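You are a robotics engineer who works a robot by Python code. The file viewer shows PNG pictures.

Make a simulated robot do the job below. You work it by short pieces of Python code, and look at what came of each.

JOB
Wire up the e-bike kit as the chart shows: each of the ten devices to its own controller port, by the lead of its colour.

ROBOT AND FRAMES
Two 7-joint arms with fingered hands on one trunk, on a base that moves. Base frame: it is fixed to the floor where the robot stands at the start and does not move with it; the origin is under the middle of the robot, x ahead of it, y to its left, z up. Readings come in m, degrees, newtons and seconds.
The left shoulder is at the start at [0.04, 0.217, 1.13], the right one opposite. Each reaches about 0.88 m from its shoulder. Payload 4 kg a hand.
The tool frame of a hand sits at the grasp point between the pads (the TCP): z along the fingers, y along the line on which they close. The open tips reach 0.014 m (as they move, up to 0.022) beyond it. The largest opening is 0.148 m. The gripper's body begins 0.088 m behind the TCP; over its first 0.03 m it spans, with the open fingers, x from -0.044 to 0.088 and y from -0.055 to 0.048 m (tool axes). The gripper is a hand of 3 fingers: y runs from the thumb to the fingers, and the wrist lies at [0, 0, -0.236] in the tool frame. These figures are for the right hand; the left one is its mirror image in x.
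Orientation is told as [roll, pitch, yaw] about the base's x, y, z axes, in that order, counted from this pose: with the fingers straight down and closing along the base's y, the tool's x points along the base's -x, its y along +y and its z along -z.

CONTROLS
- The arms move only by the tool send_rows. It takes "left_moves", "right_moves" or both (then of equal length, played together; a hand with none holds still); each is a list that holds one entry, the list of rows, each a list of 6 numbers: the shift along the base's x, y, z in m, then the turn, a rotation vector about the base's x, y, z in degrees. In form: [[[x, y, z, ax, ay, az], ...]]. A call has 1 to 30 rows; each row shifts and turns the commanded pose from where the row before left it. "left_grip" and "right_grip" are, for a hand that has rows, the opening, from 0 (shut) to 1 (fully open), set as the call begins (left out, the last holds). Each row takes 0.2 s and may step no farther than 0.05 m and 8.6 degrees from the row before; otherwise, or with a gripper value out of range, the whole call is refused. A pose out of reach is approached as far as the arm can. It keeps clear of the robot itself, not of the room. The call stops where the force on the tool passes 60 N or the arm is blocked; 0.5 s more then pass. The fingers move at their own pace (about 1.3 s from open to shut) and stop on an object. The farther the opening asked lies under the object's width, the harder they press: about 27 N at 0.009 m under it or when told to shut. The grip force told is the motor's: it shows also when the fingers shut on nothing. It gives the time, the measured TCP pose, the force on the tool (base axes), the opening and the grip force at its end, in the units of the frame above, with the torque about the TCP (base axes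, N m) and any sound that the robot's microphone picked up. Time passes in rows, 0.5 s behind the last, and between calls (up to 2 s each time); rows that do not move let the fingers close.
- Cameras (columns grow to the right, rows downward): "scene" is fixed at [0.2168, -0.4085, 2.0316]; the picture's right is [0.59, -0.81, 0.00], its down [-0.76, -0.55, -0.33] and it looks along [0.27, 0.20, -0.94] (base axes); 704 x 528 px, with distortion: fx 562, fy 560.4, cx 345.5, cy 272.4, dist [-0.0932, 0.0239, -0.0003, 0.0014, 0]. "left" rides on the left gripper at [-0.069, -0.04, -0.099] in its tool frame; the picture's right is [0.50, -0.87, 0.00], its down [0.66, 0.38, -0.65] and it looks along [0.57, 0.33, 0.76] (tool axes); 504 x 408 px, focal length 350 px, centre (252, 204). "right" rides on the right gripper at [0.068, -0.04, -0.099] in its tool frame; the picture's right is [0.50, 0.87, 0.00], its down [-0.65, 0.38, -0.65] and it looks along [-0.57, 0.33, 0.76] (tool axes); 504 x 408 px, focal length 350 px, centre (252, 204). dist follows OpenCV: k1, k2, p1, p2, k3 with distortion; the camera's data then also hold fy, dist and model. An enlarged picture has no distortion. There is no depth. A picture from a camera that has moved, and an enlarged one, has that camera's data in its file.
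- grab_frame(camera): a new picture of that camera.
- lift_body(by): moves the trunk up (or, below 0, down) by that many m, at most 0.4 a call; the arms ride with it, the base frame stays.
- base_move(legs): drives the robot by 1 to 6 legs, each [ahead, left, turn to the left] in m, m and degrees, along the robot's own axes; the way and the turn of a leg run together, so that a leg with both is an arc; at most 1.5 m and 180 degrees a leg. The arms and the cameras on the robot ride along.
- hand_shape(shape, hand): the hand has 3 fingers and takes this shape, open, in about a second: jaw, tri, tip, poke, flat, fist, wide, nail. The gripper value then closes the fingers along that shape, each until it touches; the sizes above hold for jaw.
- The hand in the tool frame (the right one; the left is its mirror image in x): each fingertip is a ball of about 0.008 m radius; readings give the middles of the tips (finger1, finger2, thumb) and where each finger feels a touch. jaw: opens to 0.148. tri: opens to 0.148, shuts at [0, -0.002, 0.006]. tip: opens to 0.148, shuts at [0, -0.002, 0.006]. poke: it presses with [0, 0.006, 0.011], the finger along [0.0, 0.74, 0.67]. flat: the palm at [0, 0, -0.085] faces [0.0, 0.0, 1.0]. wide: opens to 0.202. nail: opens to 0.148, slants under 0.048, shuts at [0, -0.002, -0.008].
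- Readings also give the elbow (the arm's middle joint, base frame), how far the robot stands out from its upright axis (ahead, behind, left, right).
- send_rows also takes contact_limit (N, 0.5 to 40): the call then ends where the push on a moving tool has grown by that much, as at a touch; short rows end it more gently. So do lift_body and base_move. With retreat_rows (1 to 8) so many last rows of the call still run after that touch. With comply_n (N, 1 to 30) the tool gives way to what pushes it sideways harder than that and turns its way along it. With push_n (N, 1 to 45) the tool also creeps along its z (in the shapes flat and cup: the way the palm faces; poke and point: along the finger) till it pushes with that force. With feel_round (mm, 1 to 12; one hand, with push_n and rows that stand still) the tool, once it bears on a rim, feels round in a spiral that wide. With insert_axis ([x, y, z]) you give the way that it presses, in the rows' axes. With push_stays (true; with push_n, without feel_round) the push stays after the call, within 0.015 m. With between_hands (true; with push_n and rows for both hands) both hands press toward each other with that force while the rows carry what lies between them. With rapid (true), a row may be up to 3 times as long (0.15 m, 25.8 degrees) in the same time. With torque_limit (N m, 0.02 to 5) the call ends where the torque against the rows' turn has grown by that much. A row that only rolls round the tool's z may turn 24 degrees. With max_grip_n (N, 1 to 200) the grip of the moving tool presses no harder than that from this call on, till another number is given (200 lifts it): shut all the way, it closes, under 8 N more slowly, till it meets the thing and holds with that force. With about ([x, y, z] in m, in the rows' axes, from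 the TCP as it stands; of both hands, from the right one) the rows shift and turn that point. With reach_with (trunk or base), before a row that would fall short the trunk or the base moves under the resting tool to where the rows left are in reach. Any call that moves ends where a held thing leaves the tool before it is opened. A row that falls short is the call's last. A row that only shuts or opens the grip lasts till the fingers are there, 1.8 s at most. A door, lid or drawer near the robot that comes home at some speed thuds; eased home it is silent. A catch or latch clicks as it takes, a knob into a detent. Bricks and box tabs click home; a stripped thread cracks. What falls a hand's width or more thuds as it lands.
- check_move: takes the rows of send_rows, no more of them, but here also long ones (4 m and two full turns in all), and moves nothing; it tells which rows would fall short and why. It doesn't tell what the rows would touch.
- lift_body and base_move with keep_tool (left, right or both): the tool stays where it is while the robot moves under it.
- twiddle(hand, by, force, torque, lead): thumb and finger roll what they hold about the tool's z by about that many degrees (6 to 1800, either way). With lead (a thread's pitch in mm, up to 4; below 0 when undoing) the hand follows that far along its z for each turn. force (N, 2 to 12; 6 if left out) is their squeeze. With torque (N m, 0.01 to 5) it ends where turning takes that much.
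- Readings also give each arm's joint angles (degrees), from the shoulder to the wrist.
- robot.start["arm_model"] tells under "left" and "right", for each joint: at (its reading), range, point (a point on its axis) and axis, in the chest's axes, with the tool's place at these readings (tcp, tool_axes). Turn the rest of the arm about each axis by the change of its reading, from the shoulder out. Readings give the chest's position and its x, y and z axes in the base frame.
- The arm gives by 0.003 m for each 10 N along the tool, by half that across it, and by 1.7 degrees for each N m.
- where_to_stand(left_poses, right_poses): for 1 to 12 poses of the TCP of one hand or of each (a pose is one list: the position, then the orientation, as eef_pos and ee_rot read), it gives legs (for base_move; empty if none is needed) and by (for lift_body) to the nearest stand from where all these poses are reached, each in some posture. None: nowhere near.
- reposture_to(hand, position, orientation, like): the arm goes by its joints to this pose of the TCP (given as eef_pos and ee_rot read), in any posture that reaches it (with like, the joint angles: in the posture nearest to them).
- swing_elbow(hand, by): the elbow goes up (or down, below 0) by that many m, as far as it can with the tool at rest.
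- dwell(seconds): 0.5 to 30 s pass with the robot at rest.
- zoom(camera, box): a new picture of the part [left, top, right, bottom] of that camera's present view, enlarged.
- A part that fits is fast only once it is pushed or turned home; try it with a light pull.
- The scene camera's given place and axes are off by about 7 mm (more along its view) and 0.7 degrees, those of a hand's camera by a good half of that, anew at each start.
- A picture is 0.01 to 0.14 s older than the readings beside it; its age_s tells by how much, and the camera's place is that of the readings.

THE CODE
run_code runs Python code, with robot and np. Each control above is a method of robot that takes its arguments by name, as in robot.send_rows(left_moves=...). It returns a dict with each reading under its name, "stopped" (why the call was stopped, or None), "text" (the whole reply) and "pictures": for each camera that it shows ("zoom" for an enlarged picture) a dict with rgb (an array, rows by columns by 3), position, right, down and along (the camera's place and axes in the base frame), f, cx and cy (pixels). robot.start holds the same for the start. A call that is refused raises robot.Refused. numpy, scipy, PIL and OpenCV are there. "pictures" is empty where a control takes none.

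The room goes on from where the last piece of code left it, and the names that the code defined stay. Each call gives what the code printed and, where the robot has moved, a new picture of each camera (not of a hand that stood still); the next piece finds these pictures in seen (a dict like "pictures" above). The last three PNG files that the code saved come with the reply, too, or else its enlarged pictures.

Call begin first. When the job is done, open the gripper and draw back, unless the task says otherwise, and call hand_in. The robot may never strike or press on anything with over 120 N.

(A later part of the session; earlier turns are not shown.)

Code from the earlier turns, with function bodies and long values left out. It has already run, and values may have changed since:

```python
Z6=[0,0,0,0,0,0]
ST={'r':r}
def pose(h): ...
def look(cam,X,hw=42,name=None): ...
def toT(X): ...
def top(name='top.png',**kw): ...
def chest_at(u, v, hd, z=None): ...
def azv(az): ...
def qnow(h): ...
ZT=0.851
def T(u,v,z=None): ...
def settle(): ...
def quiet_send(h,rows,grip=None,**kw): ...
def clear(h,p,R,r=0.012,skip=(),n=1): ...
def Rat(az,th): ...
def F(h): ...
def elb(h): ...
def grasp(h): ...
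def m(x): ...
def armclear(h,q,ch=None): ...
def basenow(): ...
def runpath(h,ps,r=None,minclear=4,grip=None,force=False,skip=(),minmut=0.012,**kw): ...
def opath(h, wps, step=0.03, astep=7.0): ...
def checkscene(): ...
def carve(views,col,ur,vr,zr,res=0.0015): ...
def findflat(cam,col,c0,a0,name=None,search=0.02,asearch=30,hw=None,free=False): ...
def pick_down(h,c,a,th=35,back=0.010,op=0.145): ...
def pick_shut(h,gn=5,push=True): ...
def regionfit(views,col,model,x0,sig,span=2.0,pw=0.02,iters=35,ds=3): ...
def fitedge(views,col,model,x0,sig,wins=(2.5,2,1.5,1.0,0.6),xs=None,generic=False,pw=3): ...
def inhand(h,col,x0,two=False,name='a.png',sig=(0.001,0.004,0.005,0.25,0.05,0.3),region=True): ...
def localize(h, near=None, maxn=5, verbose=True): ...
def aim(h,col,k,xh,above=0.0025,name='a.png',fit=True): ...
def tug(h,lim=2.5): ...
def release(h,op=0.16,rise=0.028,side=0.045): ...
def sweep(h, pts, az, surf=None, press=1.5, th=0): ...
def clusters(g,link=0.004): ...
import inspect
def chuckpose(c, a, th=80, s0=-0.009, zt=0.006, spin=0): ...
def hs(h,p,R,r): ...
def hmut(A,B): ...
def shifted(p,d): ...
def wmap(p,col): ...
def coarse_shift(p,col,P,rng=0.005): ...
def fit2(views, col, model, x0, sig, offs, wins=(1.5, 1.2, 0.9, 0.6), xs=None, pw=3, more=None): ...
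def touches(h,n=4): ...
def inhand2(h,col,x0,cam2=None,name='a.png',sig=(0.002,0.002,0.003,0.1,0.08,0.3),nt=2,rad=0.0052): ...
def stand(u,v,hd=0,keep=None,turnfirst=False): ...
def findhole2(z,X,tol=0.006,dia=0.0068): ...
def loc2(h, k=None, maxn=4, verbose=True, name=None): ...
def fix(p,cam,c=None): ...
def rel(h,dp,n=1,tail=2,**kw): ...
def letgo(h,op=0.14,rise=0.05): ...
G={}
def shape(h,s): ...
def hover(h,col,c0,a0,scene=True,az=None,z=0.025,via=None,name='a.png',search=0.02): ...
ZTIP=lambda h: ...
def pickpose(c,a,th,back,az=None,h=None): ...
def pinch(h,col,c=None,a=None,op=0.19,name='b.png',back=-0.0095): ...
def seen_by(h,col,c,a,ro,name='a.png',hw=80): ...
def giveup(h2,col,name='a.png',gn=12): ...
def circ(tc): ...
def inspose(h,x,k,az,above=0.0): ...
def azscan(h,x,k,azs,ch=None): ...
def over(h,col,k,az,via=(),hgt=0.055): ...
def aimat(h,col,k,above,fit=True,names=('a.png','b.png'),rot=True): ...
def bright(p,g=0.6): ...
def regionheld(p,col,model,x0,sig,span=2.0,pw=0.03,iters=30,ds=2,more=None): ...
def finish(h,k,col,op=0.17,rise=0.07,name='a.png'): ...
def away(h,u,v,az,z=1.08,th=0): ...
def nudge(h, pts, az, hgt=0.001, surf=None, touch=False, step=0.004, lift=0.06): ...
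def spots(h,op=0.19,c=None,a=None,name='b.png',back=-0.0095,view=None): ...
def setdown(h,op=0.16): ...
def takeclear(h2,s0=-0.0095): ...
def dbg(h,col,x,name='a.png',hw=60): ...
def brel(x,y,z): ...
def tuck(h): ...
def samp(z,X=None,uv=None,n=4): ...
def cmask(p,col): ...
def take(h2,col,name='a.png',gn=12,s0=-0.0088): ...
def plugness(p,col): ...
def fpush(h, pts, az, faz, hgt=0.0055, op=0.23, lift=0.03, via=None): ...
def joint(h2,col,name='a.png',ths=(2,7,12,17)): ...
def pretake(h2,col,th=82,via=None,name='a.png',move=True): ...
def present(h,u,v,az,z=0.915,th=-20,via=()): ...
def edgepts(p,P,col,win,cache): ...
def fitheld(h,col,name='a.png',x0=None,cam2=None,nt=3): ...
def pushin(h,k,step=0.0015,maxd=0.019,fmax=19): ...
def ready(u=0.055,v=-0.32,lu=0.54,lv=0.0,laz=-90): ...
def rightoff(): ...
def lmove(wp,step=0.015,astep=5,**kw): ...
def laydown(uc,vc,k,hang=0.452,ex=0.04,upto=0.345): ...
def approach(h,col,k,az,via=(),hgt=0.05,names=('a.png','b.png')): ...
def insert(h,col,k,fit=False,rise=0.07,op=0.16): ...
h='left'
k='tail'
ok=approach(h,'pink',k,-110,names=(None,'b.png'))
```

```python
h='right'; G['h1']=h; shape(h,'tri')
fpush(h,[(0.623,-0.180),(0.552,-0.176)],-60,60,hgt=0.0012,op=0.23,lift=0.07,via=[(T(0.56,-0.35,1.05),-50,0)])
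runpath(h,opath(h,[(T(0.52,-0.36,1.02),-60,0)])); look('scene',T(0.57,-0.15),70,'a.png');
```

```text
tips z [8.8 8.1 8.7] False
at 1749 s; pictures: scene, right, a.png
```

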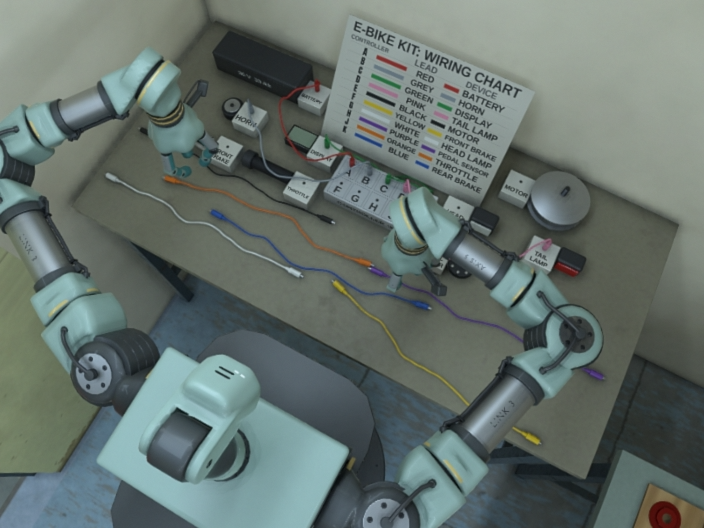

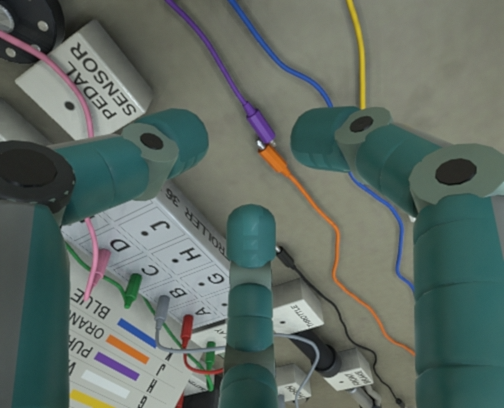

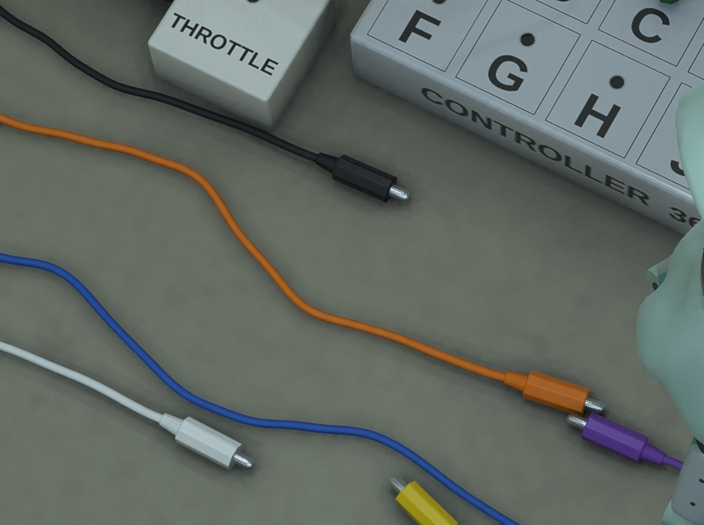

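```python
c,a,*_=findflat('scene','black',T(0.612,-0.135),azv(-88),None); u,v,_=toT(c)
r_=0.008+0.074*0.2; P0=T(u+0.016,v+0.002,ZT+0.0092+0.006)-azv(60)*r_; print(clear(h,P0,Rat(-60,0),r_,skip=('table',),n=2))
fpush(h,[(u+0.016,v+0.002),(u-0.020,v+0.002)],-60,60,hgt=0.0012,op=0.2,lift=0.09)
runpath(h,opath(h,[(T(0.56,-0.14,1.0),-90,0)])); shape(h,'nail'); quiet_send(h,[Z6]*6,grip=0.28); settle()
c,a,*_=findflat(h,'black',T(u-0.034,v),a,'a.png',search=0.015,asearch=40)
```

```text
black score 30/30 T [ 0.6082 -0.1366] ang -87.6 pitch -0.0 roll -1 err 0.10 [31] moved [-3.6 -2.1]
[(5.9, 'ctrl', 'f2_1.5'), (20.9, 'throttle', 'f2_1.5')]
tips z [10.3 10.6  9. ] False
black score 30/30 T [ 0.5727 -0.1355] ang -101.1 pitch -0.0 roll 3 err 0.05 [133] moved [-1.6  0.8]
at 1768 s; pictures: scene, right, a.png
```

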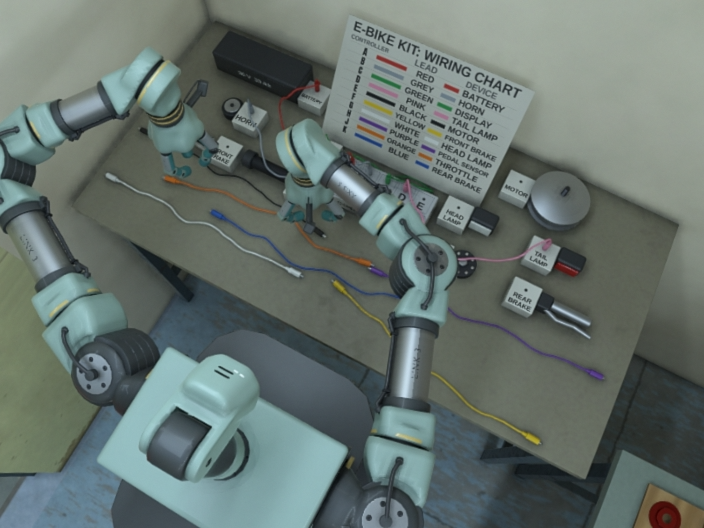

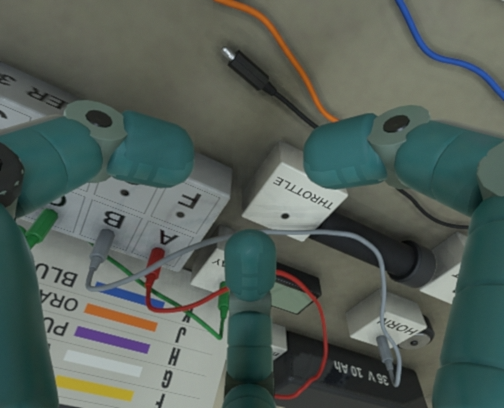

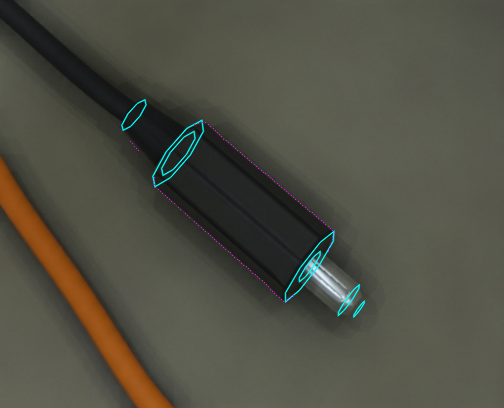

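```python
res_=hover(h,'black',c,a,scene=False,az=-100,name=None); spots(h,0.17,back=-0.0085,name='a.png')
pg,R=pickpose(G['c'],G['a'],0,-0.0085); print(clear(h,pg,R,0.021,skip=('table',),n=2))
ok=res_ and G['q'][0]>22 and pinch(h,'black',op=0.17,back=-0.0085,name='c.png'); print(ok)
if ok and present(h,0.53,-0.19,-100): print(pretake('left','black',name='b.png',via=[(T(0.54,0.02,1.05),-95,35)]))
```

```text
black score 26/30 T [ 0.573  -0.1353] ang -102.0 pitch 0.0 roll 2 err 0.15 [86] moved [0.3 0.3]
q [  73.  -12.  -86.   60. -143.  107.  138.]
[(12.5, 'ctrl', 'f2_2'), (36.4, 'throttle', 'f2_2')]
down True tips z [7.6 7.3 7.8] None
shut [] tips z [7.8 8.  8.7]
gap 0.0125 gf 5.2 tips [[13.1, 7.7, -8.2], [-11.9, 5.9, -8.3], [-0.1, -13.6, -9.1]] touch [[7.2, 7.4, -6.9], [-5.7, 6.0, -7.3], [-0.1, -9.3, -7.0]]
[]
c(mm) [-0.1 14.  -5.7] th -0.2 side 1.8 roll -7 err 0.14 [64] good 83
gap 0.0124 gf 4.9 tips [[13.1, 7.7, -8.2], [-11.4, 6.2, -9.1], [-0.1, -13.6, -9.1]] touch [[6.7, 6.8, -7.4], [-5.4, 6.4, -6.7], [0.8, -9.0, -6.9]]
True
(np.float64(10.6), array([  67.9093,    9.4521,  -78.837 ,   95.8789, -140.3542,   94.2753,  154.181 ]), (170, 'ctrl', 5))
present True [-0.2 -0.1 -0.5] [  65.    9.  -75.   97. -145.  100.  151.] (161, 'table', 2)
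gap 0.0124 gf 5.0 tips [[13.1, 7.7, -8.2], [-11.4, 6.2, -9.1], [-0.1, -13.6, -9.1]] touch [[7.2, 6.5, -6.7], [-6.0, 6.5, -7.3], [1.2, -8.4, -7.4]]
(np.float64(24.4), array([  88.9372,   47.702 , -121.5155,   85.2386,  -29.5269,   65.1181, -129.2389]), (100, 'lwall', 2))
joint c(mm) [-0.5 14.5 -4.9] th 1.2 side 1.6 roll -8 err 0.18 [80, 30] good 131 off [-0.1 -1.3 -0.3]
clearances [6.9, 3.3, 3.6, 4.0] (np.float64(2.0), 'f2_0.5', 'f2_0') (np.float64(0.5), 'f2_0', 'f2_0')
arm (124, 'thr_g', 5) [  67.   52.  -85.   87.  -59.   74. -112.]
True
at 1790 s; pictures: scene, right, left, a.png, c.png, b.png
```

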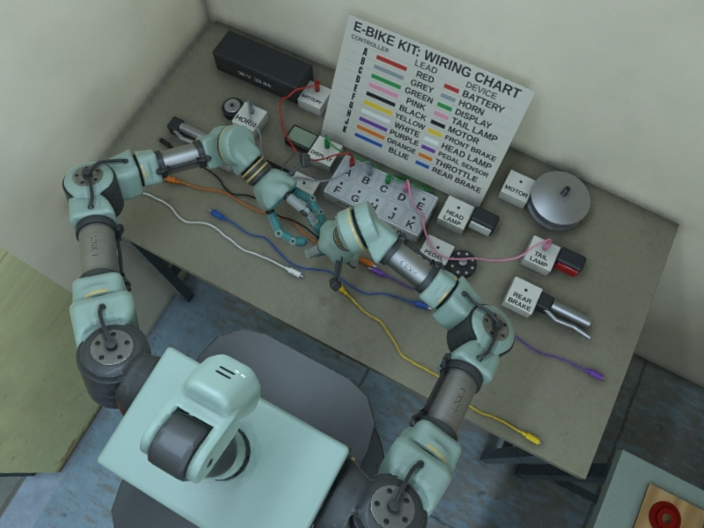

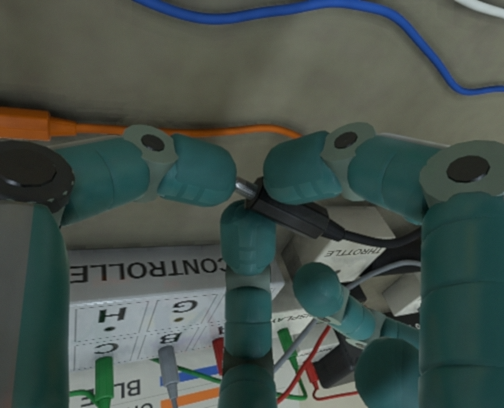

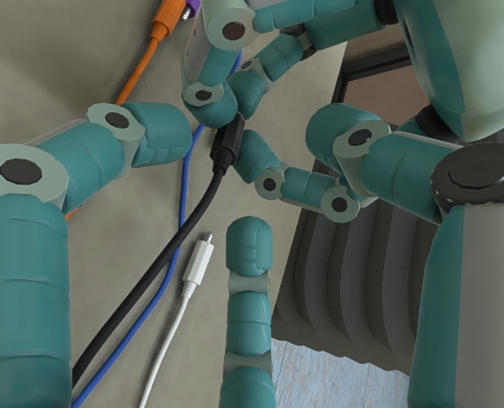

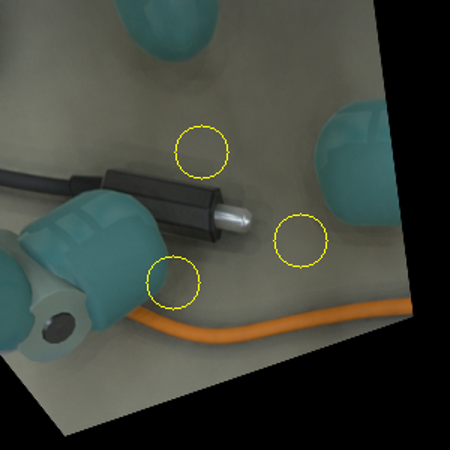

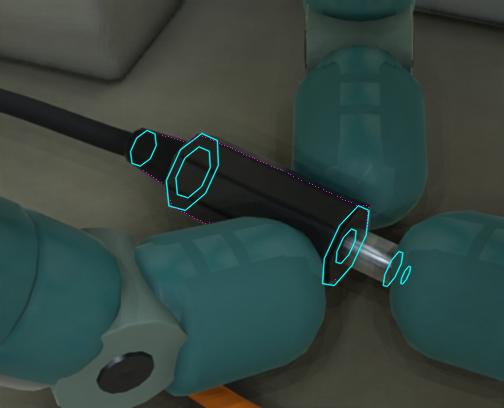

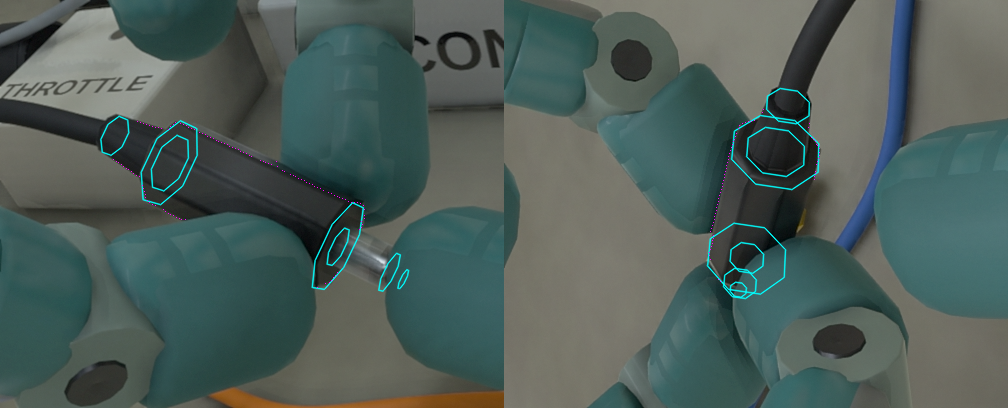

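```python
ok=take('left','black',name='a.png',s0=-0.0092); print(ok); h='left'
if ok and rightoff():
    ok=lmove([(T(0.53,-0.15,0.98),-95,50),(T(0.52,-0.05,1.13),-80,35),(T(0.52,0.05,1.27),-65,25)],step=0.012,contact_limit=2.0)
    ok=ok and lmove([(T(0.52,0.08,1.34),-60,25),(T(0.52,0.08,1.41),-60,25)],step=0.006,contact_limit=2.0); grasp('left')
```

```text
gap 0.008 gf 3.0 tips [[-10.2, 5.7, 6.3], [12.3, 7.3, 5.9], [0.7, -13.0, 4.9]] touch [[-4.0, 1.7, 5.7], [6.8, 3.3, 5.2], [0.5, -7.1, 7.3]]
[-0.3  0.7 -1.6] [ 0.7 -0.7  1.6]
gap 0.0079 gf 8.6 tips [[-8.7, 4.7, 5.6], [10.6, 5.6, 5.8], [-0.3, -12.3, 5.8]] touch [[-3.7, 3.0, 5.0], [7.6, 3.0, 4.8], [0.9, -7.6, 6.6]]
c(mm) [ 1.4 -0.5 17.8] th 86.2 side -0.3 roll 3 tip [ 1.3 -2.1 41.2] err 0.07 [65] good 65 grip at -11.9
True
tuck True [ 0.3239 -0.788   1.347 ] (393, 'table', 0)
lmove True sim 23.8 (104, 'lwall', 2) | F [-0.2  0.1 -0. ] [ 125.   66.  -91.   93. -100.  121.  -70.] (110, 'lwall', 2)
lmove True sim 22.9 (113, 'lwall', 2) | F [-0.   0.2 -0.7] [ 145.   53. -104.   66. -111.  145.  -93.] (158, 'lwall', 2)
gap 0.0076 gf 8.7 tips [[-10.5, 6.4, 5.9], [11.7, 6.7, 5.8], [-0.2, -10.2, 6.6]] touch [[-4.8, 2.4, 6.7], [6.4, 4.4, 6.0], [1.0, -6.0, 5.3]]
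at 1835 s; pictures: scene, right, left, a.png
```

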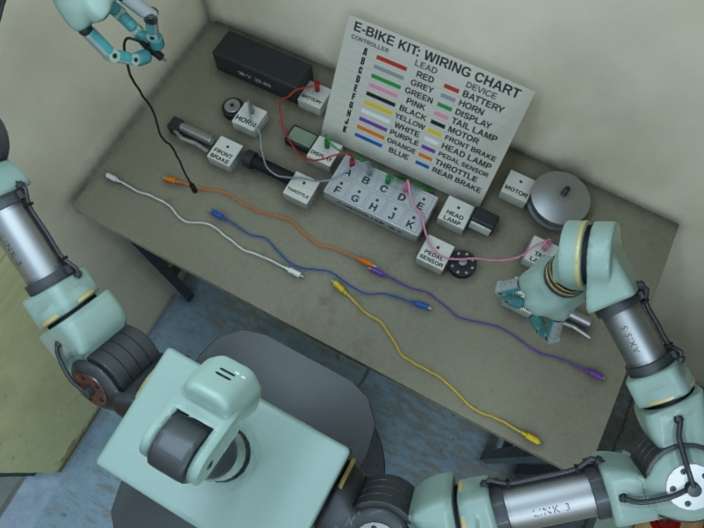

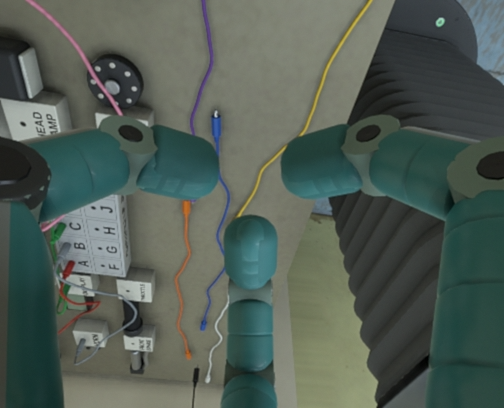

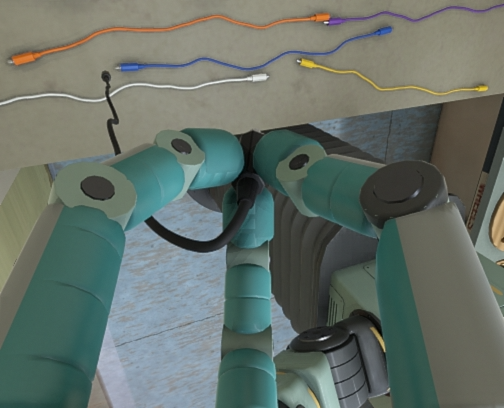

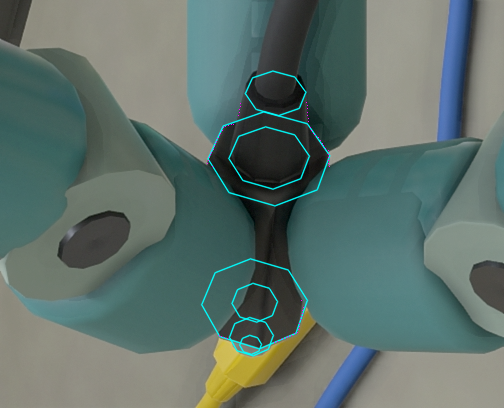

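```python
ok=lmove([(T(0.52,-0.10,1.40),-20,10),(T(0.52,-0.28,1.395),45,0)],step=0.01,astep=4)
stand(0.08,-0.52,0,keep='left')
ok=ok and lmove([(T(0.49,-0.56,1.385),45,0)],step=0.01,astep=4)
stand(0.08,-0.52,-15,keep='left')
ok=ok and laydown(0.475,-0.62,'E')
stand(0.085,-0.50,-35,keep='left'); k='E'
print([(az_,clear(h,*inspose(h,G['xh'],k,az_,-0.0099),0.019,skip=('ctrl',))[0][0]) for az_ in range(20,71,10)])
if ok: print(approach(h,'black',k,40))
```

```text
lmove True sim 22.5 (163, 'lwall', 2) | F [-0.2  0.1 -0.2] [ 136.    5.  -95.   58. -110.  149.   43.] (422, 'bwall', 5)
base [ 0.082 -0.523 -0.2  ]
lmove True sim 17.8 (415, 'bwall', 5) | F [ 0.2  0.2 -0.4] [ 137.    1.  -92.   62. -102.  142.   57.] (434, 'table', 0)
base [  0.077  -0.523 -15.1  ]
distance 0.406 heading 49
lmove True sim 22.4 (409, 'table', 0) | F [ 0.1  0.  -0.6] [ 133.    8.  -88.   74. -102.  137.   82.] (413, 'table', 0)
lmove True sim 22.7 (226, 'bwall', 5) | F [ 0.1 -0.2 -0.2] [ 108.   44. -102.   78. -110.  114.   56.] (231, 'bwall', 5)
base [  0.086  -0.5   -35.2  ]
[(20, 16.5), (30, 22.1), (40, 17.0), (50, 10.5), (60, 4.0), (70, -2.2)]
(np.float64(27.9), array([ 108.933 ,   75.2407, -118.9911,   87.3056, -109.6928,   95.4062,   56.0432]), (159, 'chart', 5))
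arm (159, 'chart', 5) [  99.   76. -106.   87. -114.  100.   54.]
loc [ 1.4 -0.7  0.6] [('E', [1.5, -1.0], 6.6, 60), ('K', [1.0, -0.7], 6.6, 60), ('pedal', [0.5, -1.0], 6.7, 31)]
tip-hole [ 2.  -1.4 49.5] lean [-0.3  0.1]
c(mm) [ 0.6  0.  17.1] th 88.2 side 0.7 roll 7 tip [ 0.9 -0.7 40.6] err 0.06 [64] good 63 grip at -11.5
True
at 1894 s; pictures: scene, right, left, b.png, a.png
```

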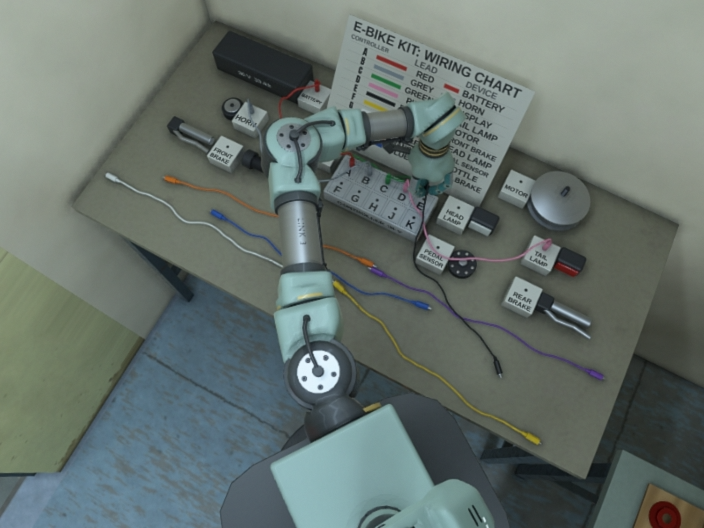

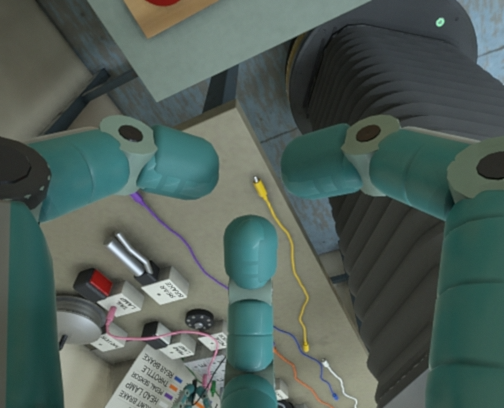

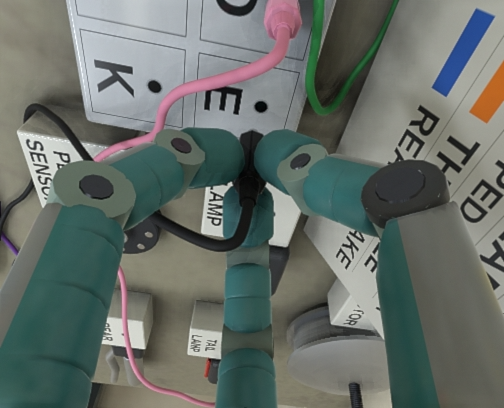

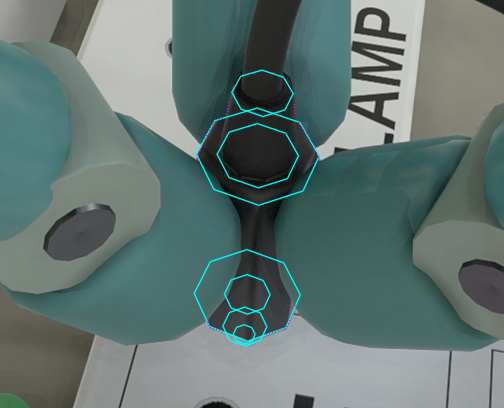

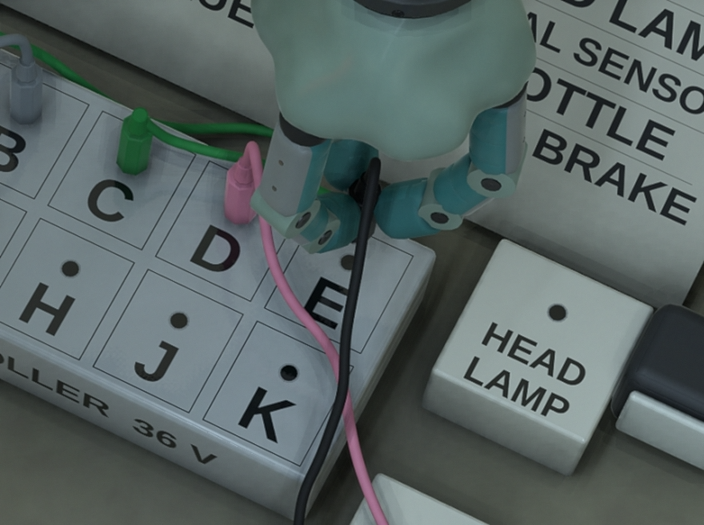

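```python
ok=insert(h,'black',k); print(ok)
if ok:
    print(away('left',0.56,-0.32,-70,z=1.10)); stand(0.06,-0.47,-8,keep='left')
    c,a,*_=findflat('scene','black',T(0.485,-0.655),azv(-130),None,search=0.035,asearch=40)
    res_=hover('right','black',c,a,scene=False,az=-120,via=[(T(0.46,-0.72,1.05),-80,0)],name=None); spots('right',back=-0.0085,name='b.png')
```

```text
loc [ 0.4 -0.6  0.3] [('E', [0.4, -0.8], 6.5, 60), ('K', [0.0, -0.7], 6.6, 60)]
tip-hole [-2.4 -1.6 21.2] lean [-0.5 -2.3]
1.5:-0.1(-0.1,-0.0) 0.0:-0.3(0.0,0.2) -1.5:-0.1(0.2,-0.1) -2.7:0.9(0.6,-0.1) -3.9:2.0(1.1,0.1) -4.9:3.7(0.2,0.1) -6.1:4.8(-0.1,0.1) -7.5:5.1(-0.1,-0.2) -8.2:7.5(-0.2,0.4) -9.4:8.6(-0.3,0.2) -10.2:10.8(-0.3,0.3) -12.1:9.6(-0.3,0.1) SNAP
pull -2.7 N after 4 mm []
let go None [] [ 0.  -0.6 -0.2]
True
True
base [ 0.058 -0.468 -8.4  ]
black score 30/30 T [ 0.496  -0.6407] ang -139.8 pitch 0.0 roll -5 err 0.24 [62] moved [ 8.9 15.7]
black score 28/30 T [ 0.4962 -0.6422] ang -139.7 pitch -0.0 roll 2 err 0.04 [83] moved [ 0.4 -1.4]
q [  65.   31.  -80.  108. -149.  115.  168.]
at 1935 s; pictures: scene, right, left, a.png, b.png
```

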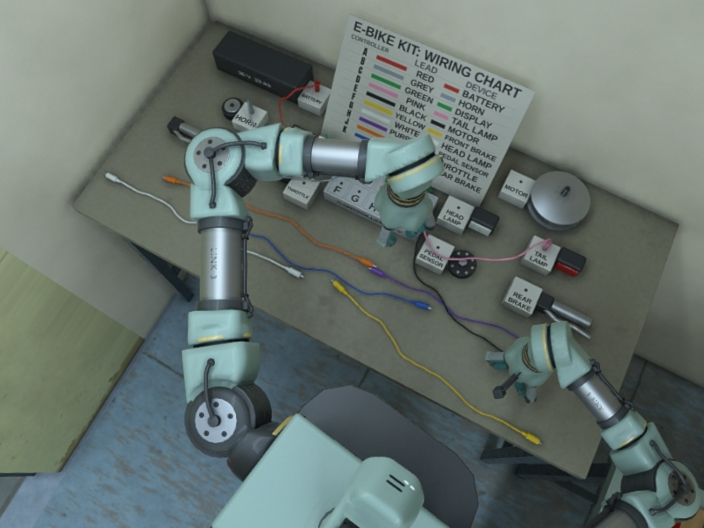

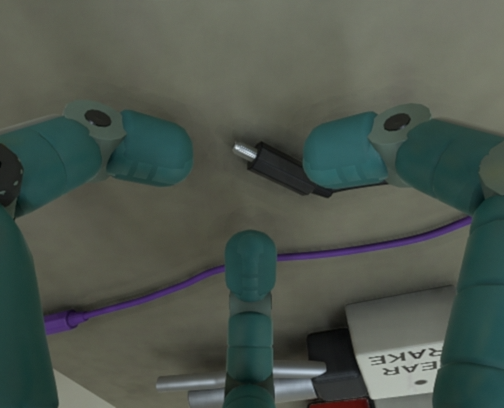

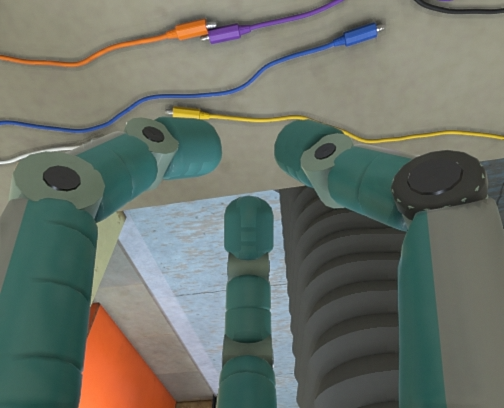

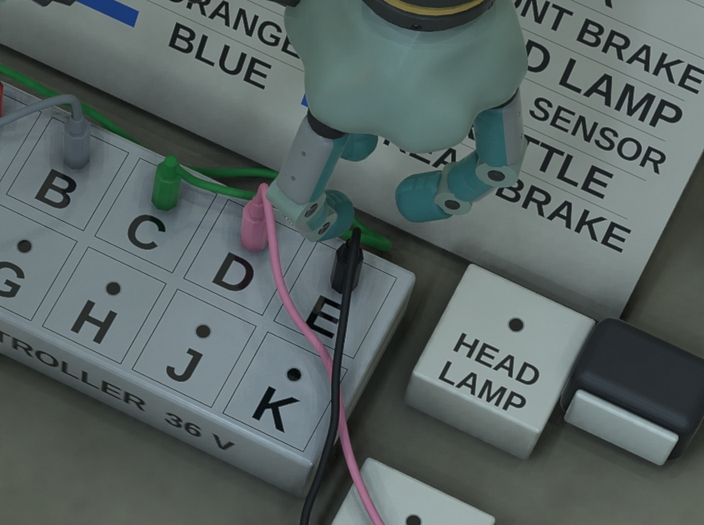

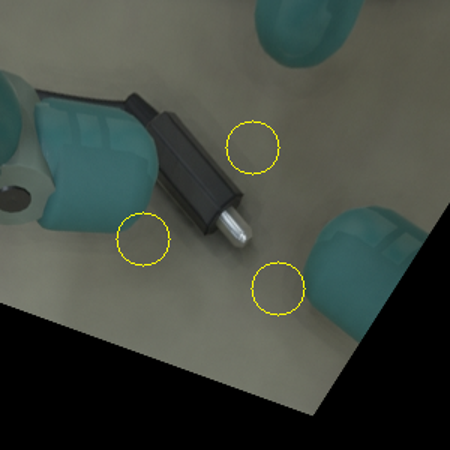

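```python
h='right'; ok=pinch(h,'black',back=-0.0088,name=None); print(ok)
if ok and present(h,0.475,-0.665,-115): 
    ok=pretake('left','black',name='b.png',via=[(T(0.53,-0.45,1.04),-105,35)]); print(ok,ST['good'])
x_=np.array([0.001,-0.001,0.016,np.radians(87),0,0])
azscan('left',x_,'motor',range(-180,31,15),chest_at(0.09,-0.52,-62))
```

```text
down True tips z [7.4 7.8 7.8] [[0.0183, 0.0088, -0.0008], None, [-0.0002, -0.022, 0.0002]]
shut [] tips z [5.7 6.4 6.3]
gap 0.0147 gf 5.2 tips [[13.3, 6.8, -8.5], [-12.2, 7.4, -9.0], [0.1, -13.6, -9.0]] touch [[8.2, 6.9, -8.2], [-8.6, 7.0, -6.4], [-0.4, -8.0, -6.9]]
[]
c(mm) [ 0.  13.7 -8. ] th -0.3 side 1.2 roll -6 err 0.06 [67] good 96
gap 0.0145 gf 4.7 tips [[13.3, 6.8, -8.5], [-12.2, 7.4, -9.0], [0.1, -13.6, -9.0]] touch [[6.8, 7.5, -9.7], [-5.8, 7.3, -7.8], [-0.2, -8.1, -7.5]]
False
-180 [(2.0, 'motor_c', 'f2_0.5')] [(np.float64(13.4), [98.0, 80.0, -123.0, 58.0, -100.0, 80.0, -165.0], (35, 'chart'))]
-165 [(7.4, 'motor_c', 'f2_0.5')] [(np.float64(1.1), [97.0, 80.0, -121.0, 58.0, -101.0, 81.0, -150.0], (36, 'chart'))]
-150 [(8.0, 'motor_c', 'th_1')] [(np.float64(0.7), [95.0, 80.0, -119.0, 57.0, -102.0, 82.0, -135.0], (37, 'chart'))]
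-135 [(2.3, 'motor_c', 'th_0.5')] [(np.float64(0.8), [97.0, 79.0, -123.0, 56.0, -100.0, 82.0, -121.0], (37, 'chart'))]
-120 [(-1.7, 'motor_c', 'th_0.5')] [(np.float64(0.7), [95.0, 78.0, -121.0, 55.0, -101.0, 83.0, -107.0], (37, 'chart'))]
-105 [(-3.7, 'motor_c', 'th_0.5')] [(np.float64(0.8), [93.0, 77.0, -119.0, 53.0, -101.0, 85.0, -94.0], (36, 'chart'))]
-90 [(-3.6, 'motor_c', 'th_0.5')] [(np.float64(0.7), [95.0, 76.0, -122.0, 52.0, -99.0, 85.0, -80.0], (34, 'chart'))]
-75 [(-3.0, 'bwall', 'cam')] [(np.float64(0.8), [93.0, 76.0, -119.0, 50.0, -99.0, 86.0, -67.0], (32, 'chart'))]
-60 [(-7.3, 'bwall', 'cam')] [(np.float64(0.8), [94.0, 75.0, -122.0, 49.0, -97.0, 86.0, -53.0], (29, 'chart'))]
-45 [(-5.3, 'bwall', 'cam')] [(np.float64(0.8), [92.0, 75.0, -119.0, 48.0, -97.0, 88.0, -40.0], (26, 'chart'))]
-30 [(2.8, 'bwall', 'cam')] [(np.float64(0.8), [93.0, 75.0, -121.0, 47.0, -95.0, 87.0, -26.0], (23, 'chart'))]
-15 [(4.6, 'motor_c', 'f1_0.5')] [(np.float64(0.8), [91.0, 76.0, -117.0, 46.0, -96.0, 88.0, -12.0], (20, 'chart'))]
0 [(-3.5, 'chart', 'stalk')] [(np.float64(0.8), [92.0, 76.0, -120.0, 46.0, -94.0, 87.0, 3.0], (18, 'chart'))]
15 [(-13.8, 'chart', 'stalk')] [(np.float64(0.8), [91.0, 76.0, -117.0, 47.0, -94.0, 87.0, 18.0], (16, 'chart'))]
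30 [(-20.3, 'chart', 'cam')] [(np.float64(0.8), [93.0, 77.0, -121.0, 48.0, -92.0, 85.0, 34.0], (15, 'chart'))]
at 1946 s; pictures: scene, right, 2767_zoom.png
```

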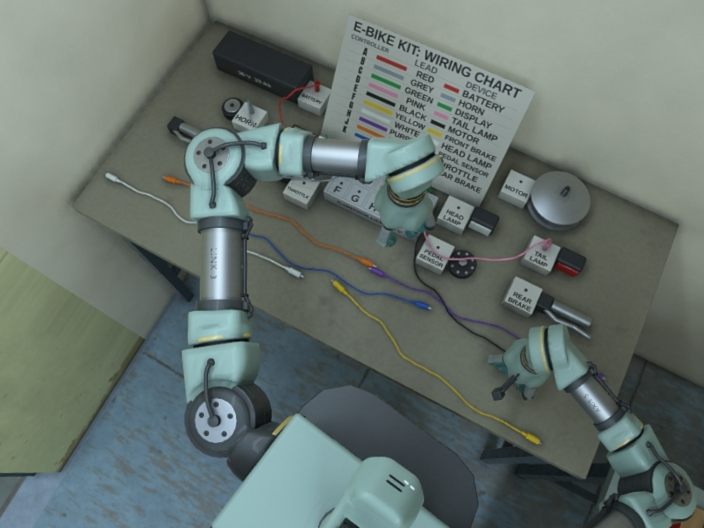

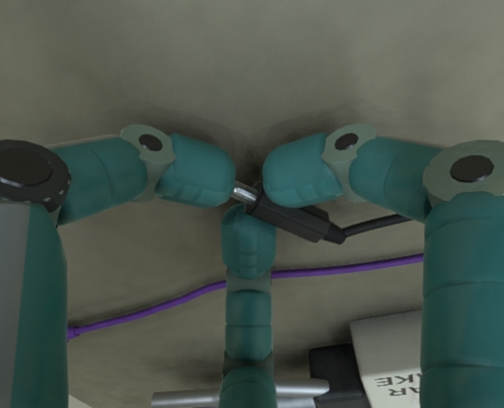

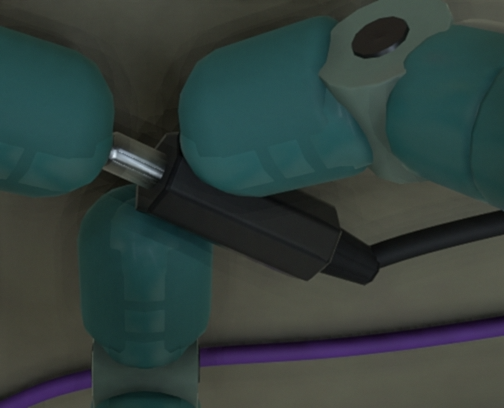

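```python
exec(inspect.getsource(pinch).replace("<0.0145","<0.016"))
if present(h,0.475,-0.665,-115): 
    ok=pretake('left','black',name='b.png',via=[(T(0.53,-0.45,1.04),-105,35)]); print(ok,ST['good']); takeclear('left',-0.0105)
```

```text
(np.float64(8.2), array([  61.7938,   45.924 ,  -73.3376,  117.903 , -133.5688,   89.5179,  148.3239]), (169, 'table', 2))
present True [ 0.2  0.3 -0.2] [  58.   45.  -68.  119. -137.   94.  146.] (207, 'table', 2)
gap 0.0144 gf 4.7 tips [[13.3, 6.8, -8.5], [-12.2, 7.4, -9.0], [0.1, -13.6, -9.0]] touch [[7.1, 6.8, -8.1], [-6.4, 6.5, -7.2], [0.5, -7.6, -7.8]]
(np.float64(25.6), array([  87.371 ,   18.6795, -121.1355,   83.9037,  -14.5845,   42.7699, -118.546 ]), (116, 'pedal', 5))
joint c(mm) [-1.  14.6 -6.4] th 0.5 side 1.0 roll -7 err 0.13 [80, 39] good 171 off [-1.1 -1.4 -0.8]
clearances [6.9, 2.9, 3.0, 3.2] (np.float64(1.2), 'f2_0.5', 'f2_0') (np.float64(-0.0), 'f2_0', 'f2_0')
arm (122, 'pedal', 5) [ 57.  22. -68.  86. -86.  69. -85.]
True 171
clearances [8.0, 3.9, 4.0, 4.0] (np.float64(2.1), 'f2_0.5', 'f2_0') (np.float64(1.0), 'f2_0', 'f2_0')
at 1957 s; pictures: scene, right, left, b.png
```

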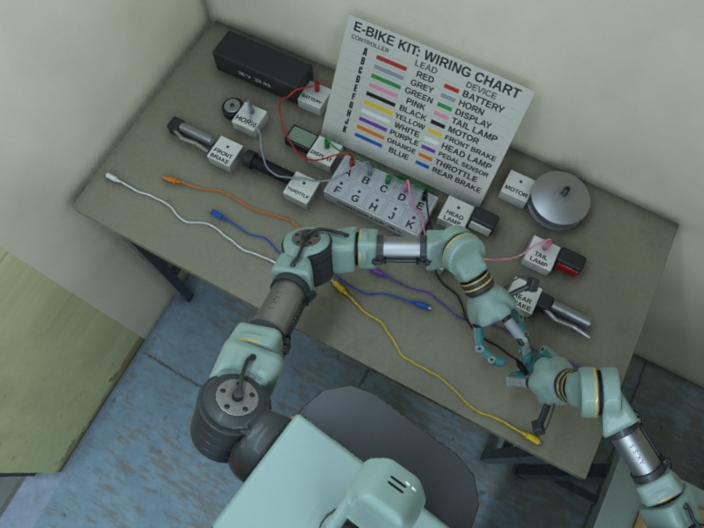

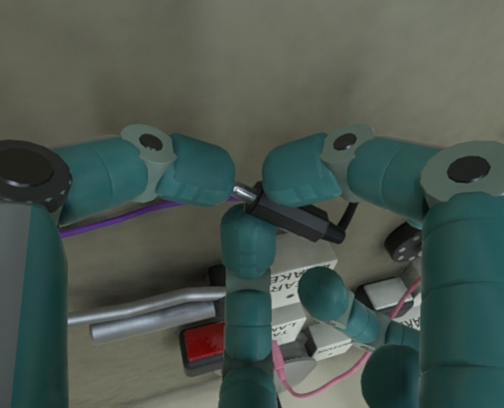

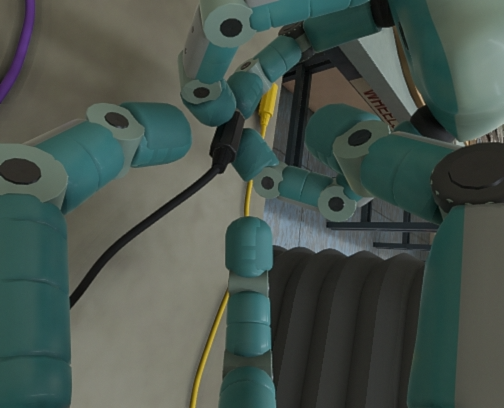

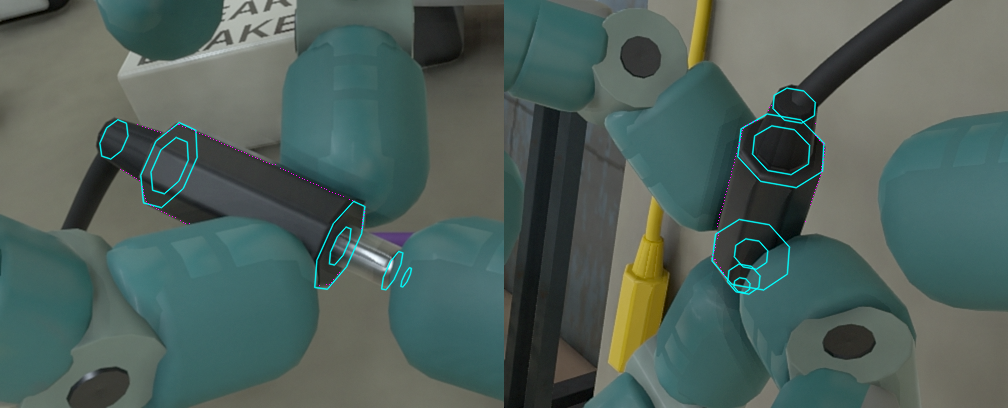

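```python
ok=take('left','black',name=None,s0=-0.009); print(ok); h='left'
if ok and rightoff():
    ok=lmove([(T(0.51,-0.62,0.99),-115,42),(T(0.60,-0.60,1.08),-115,5)],step=0.02)
    stand(0.09,-0.53,-62,keep='left'); print(toT(pose('right')[0]),elb('right'))
    ok=ok and lmove([(T(0.72,-0.68,1.06),-125,0),(T(0.76,-0.62,1.02),-140,0),(T(0.82,-0.54,1.02),-155,0)],contact_limit=1.5)
    look('scene',T(0.72,-0.45,0.9),110,'a.png')
```

```text
gap 0.0096 gf 4.9 tips [[-11.8, 7.0, 6.2], [10.7, 5.9, 6.1], [-0.2, -12.9, 6.7]] touch [[-9.6, 2.6, 11.6], [6.4, 2.8, 6.9], [-0.1, -7.5, 7.6]]
[-1.7 -0.1  0.9] [ 1.6  0.1 -0.1]
TAKE DOUBTFUL
False
at 1963 s; pictures: scene, left, 2786_zoom.png
```

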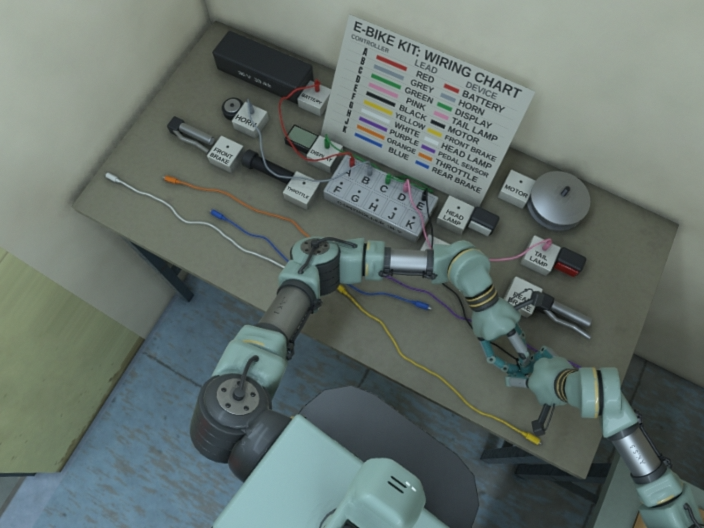

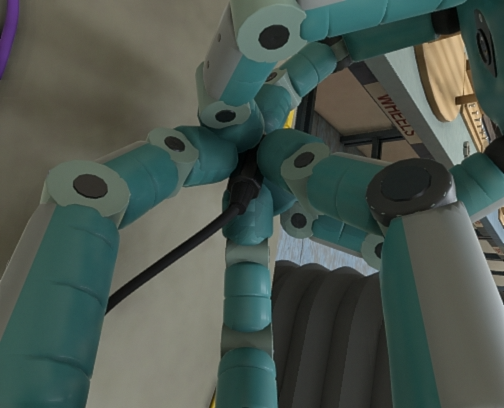

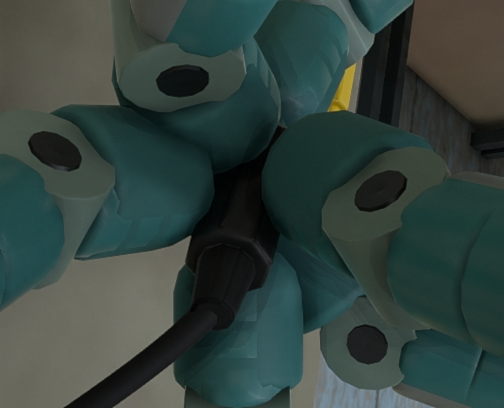

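```python
import inspect
print(touches('left',2), touches('right',2), F('left'), F('right'), G['c2'], G['a2'])
quiet_send('left',[Z6]*4,grip=0.16)
rel('left',-G['a2']*0.002,2)
r=quiet_send('left',[Z6]*6,grip=0.0,max_grip_n=5)
print(touches('left',2)); grasp('left'); grasp('right'); print(F('left').round(1),F('right').round(1))
look('left',G['c2'],100,'a.png')
```

```text
[[-0.0097  0.0026  0.0117]
 [ 0.0063  0.0035  0.0069]
 [-0.0002 -0.0073  0.0066]] [[ 0.0069  0.0074 -0.0069]
 [-0.0085  0.0083 -0.0049]
 [ 0.     -0.008  -0.0078]] [ 1.4182  0.1036 -0.28  ] [-1.1946 -0.1653  0.45  ] [ 0.5665 -0.5837  0.9242] [-0.2939 -0.8894 -0.3501]
[[-0.0063  0.0033  0.0069]
 [ 0.0061  0.0027  0.006 ]
 [ 0.0002 -0.0074  0.0069]]
gap 0.0063 gf 5.3 tips [[-10.2, 6.2, 5.6], [10.5, 5.4, 6.2], [-0.5, -13.2, 5.4]] touch [[-6.3, 3.3, 7.0], [6.3, 2.6, 6.8], [0.1, -7.1, 7.0]]
gap 0.0142 gf 5.0 tips [[11.7, 7.0, -8.7], [-12.6, 7.3, -9.2], [0.1, -13.6, -9.0]] touch [[5.5, 8.0, -8.0], [-7.6, 6.8, -7.2], [-0.3, -7.3, -7.1]]
[0.1 0.2 0.2] [-0.2 -0.3 -0.6]
at 1971 s; pictures: scene, a.png
```

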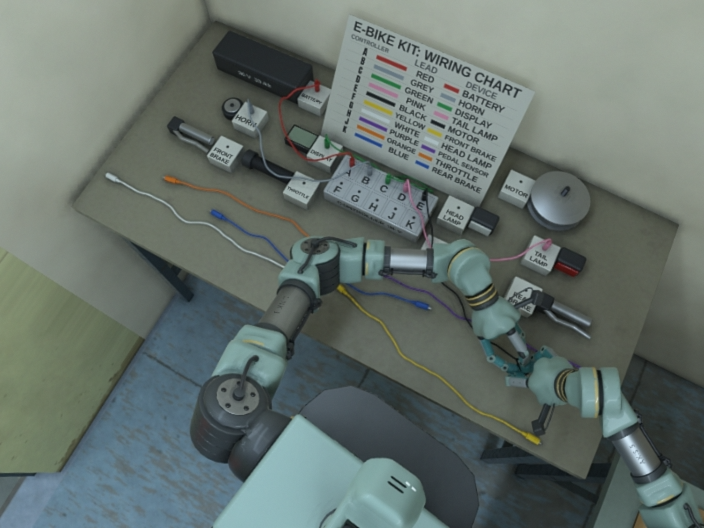

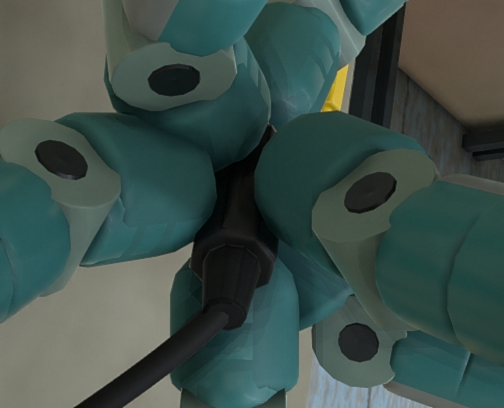

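```python
ok=giveup('left','black'); print(ok,G['xh'])
if ok: print(rightoff())
```

```text
gap 0.0078 gf 12.2 tips [[-8.8, 5.8, 6.1], [10.7, 4.2, 5.7], [-0.1, -12.1, 6.3]] touch [[-5.2, 2.8, 5.8], [6.2, 2.6, 6.0], [1.1, -6.8, 6.0]]
c(mm) [ 0.1 -0.6 13.8] th 84.8 side 1.1 roll -5 tip [ 0.6 -2.7 37.2] err 0.08 [69] good 68 grip at -7.7
True [ 0.0001 -0.0006  0.0138  1.48    0.0201 -0.0925]
tuck True [ 0.2393 -0.9966  1.3373] (419, 'table', 0)
True
at 1983 s; pictures: scene, right, a.png
```

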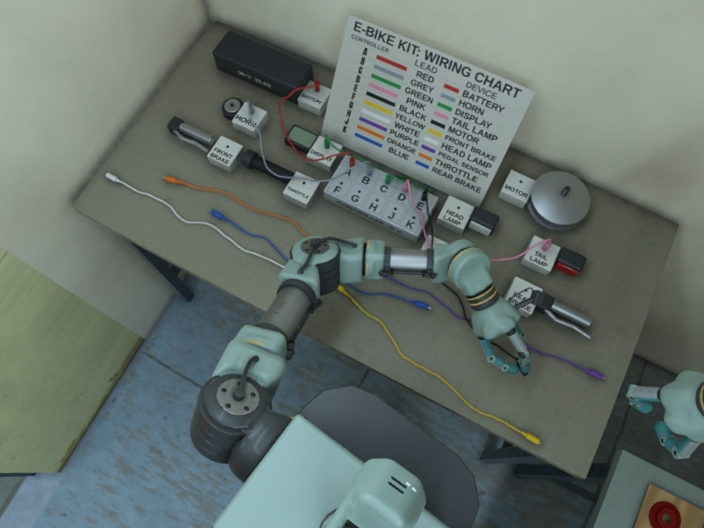

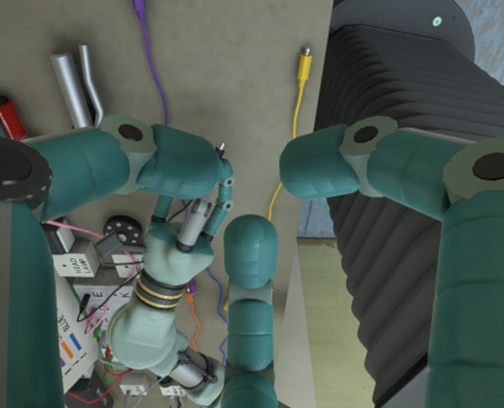

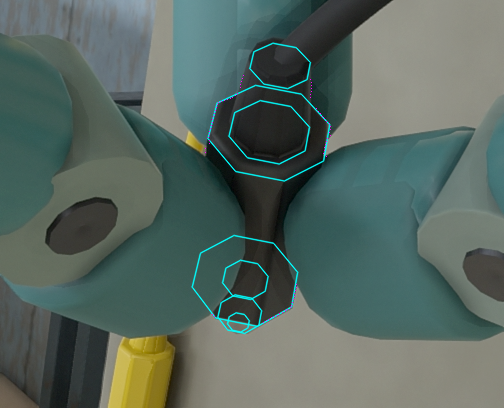

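```python
ok=lmove([(T(0.51,-0.62,0.99),-115,42),(T(0.60,-0.60,1.08),-115,5)],contact_limit=2.5)
if ok:
    stand(0.09,-0.53,-62,keep='left')
    print(qnow('left').round(0),armclear('left',qnow('left')),F('left'))
top('top.png')
```

```text
lmove True sim 24.2 (124, 'pedal', 5) | F [ 0.1 -0.2 -0.3] [ 102.    3.  -97.   66. -105.  103.  -77.] (330, 'bwall', 5)
base [  0.09   -0.534 -62.1  ]
[ 112.   92.  -95.  130. -120.  122.  -56.] (252, 'plug_E', 2) [-0.1762 -0.2479 -0.37  ]
at 2003 s; pictures: scene, right, left, top.png
```

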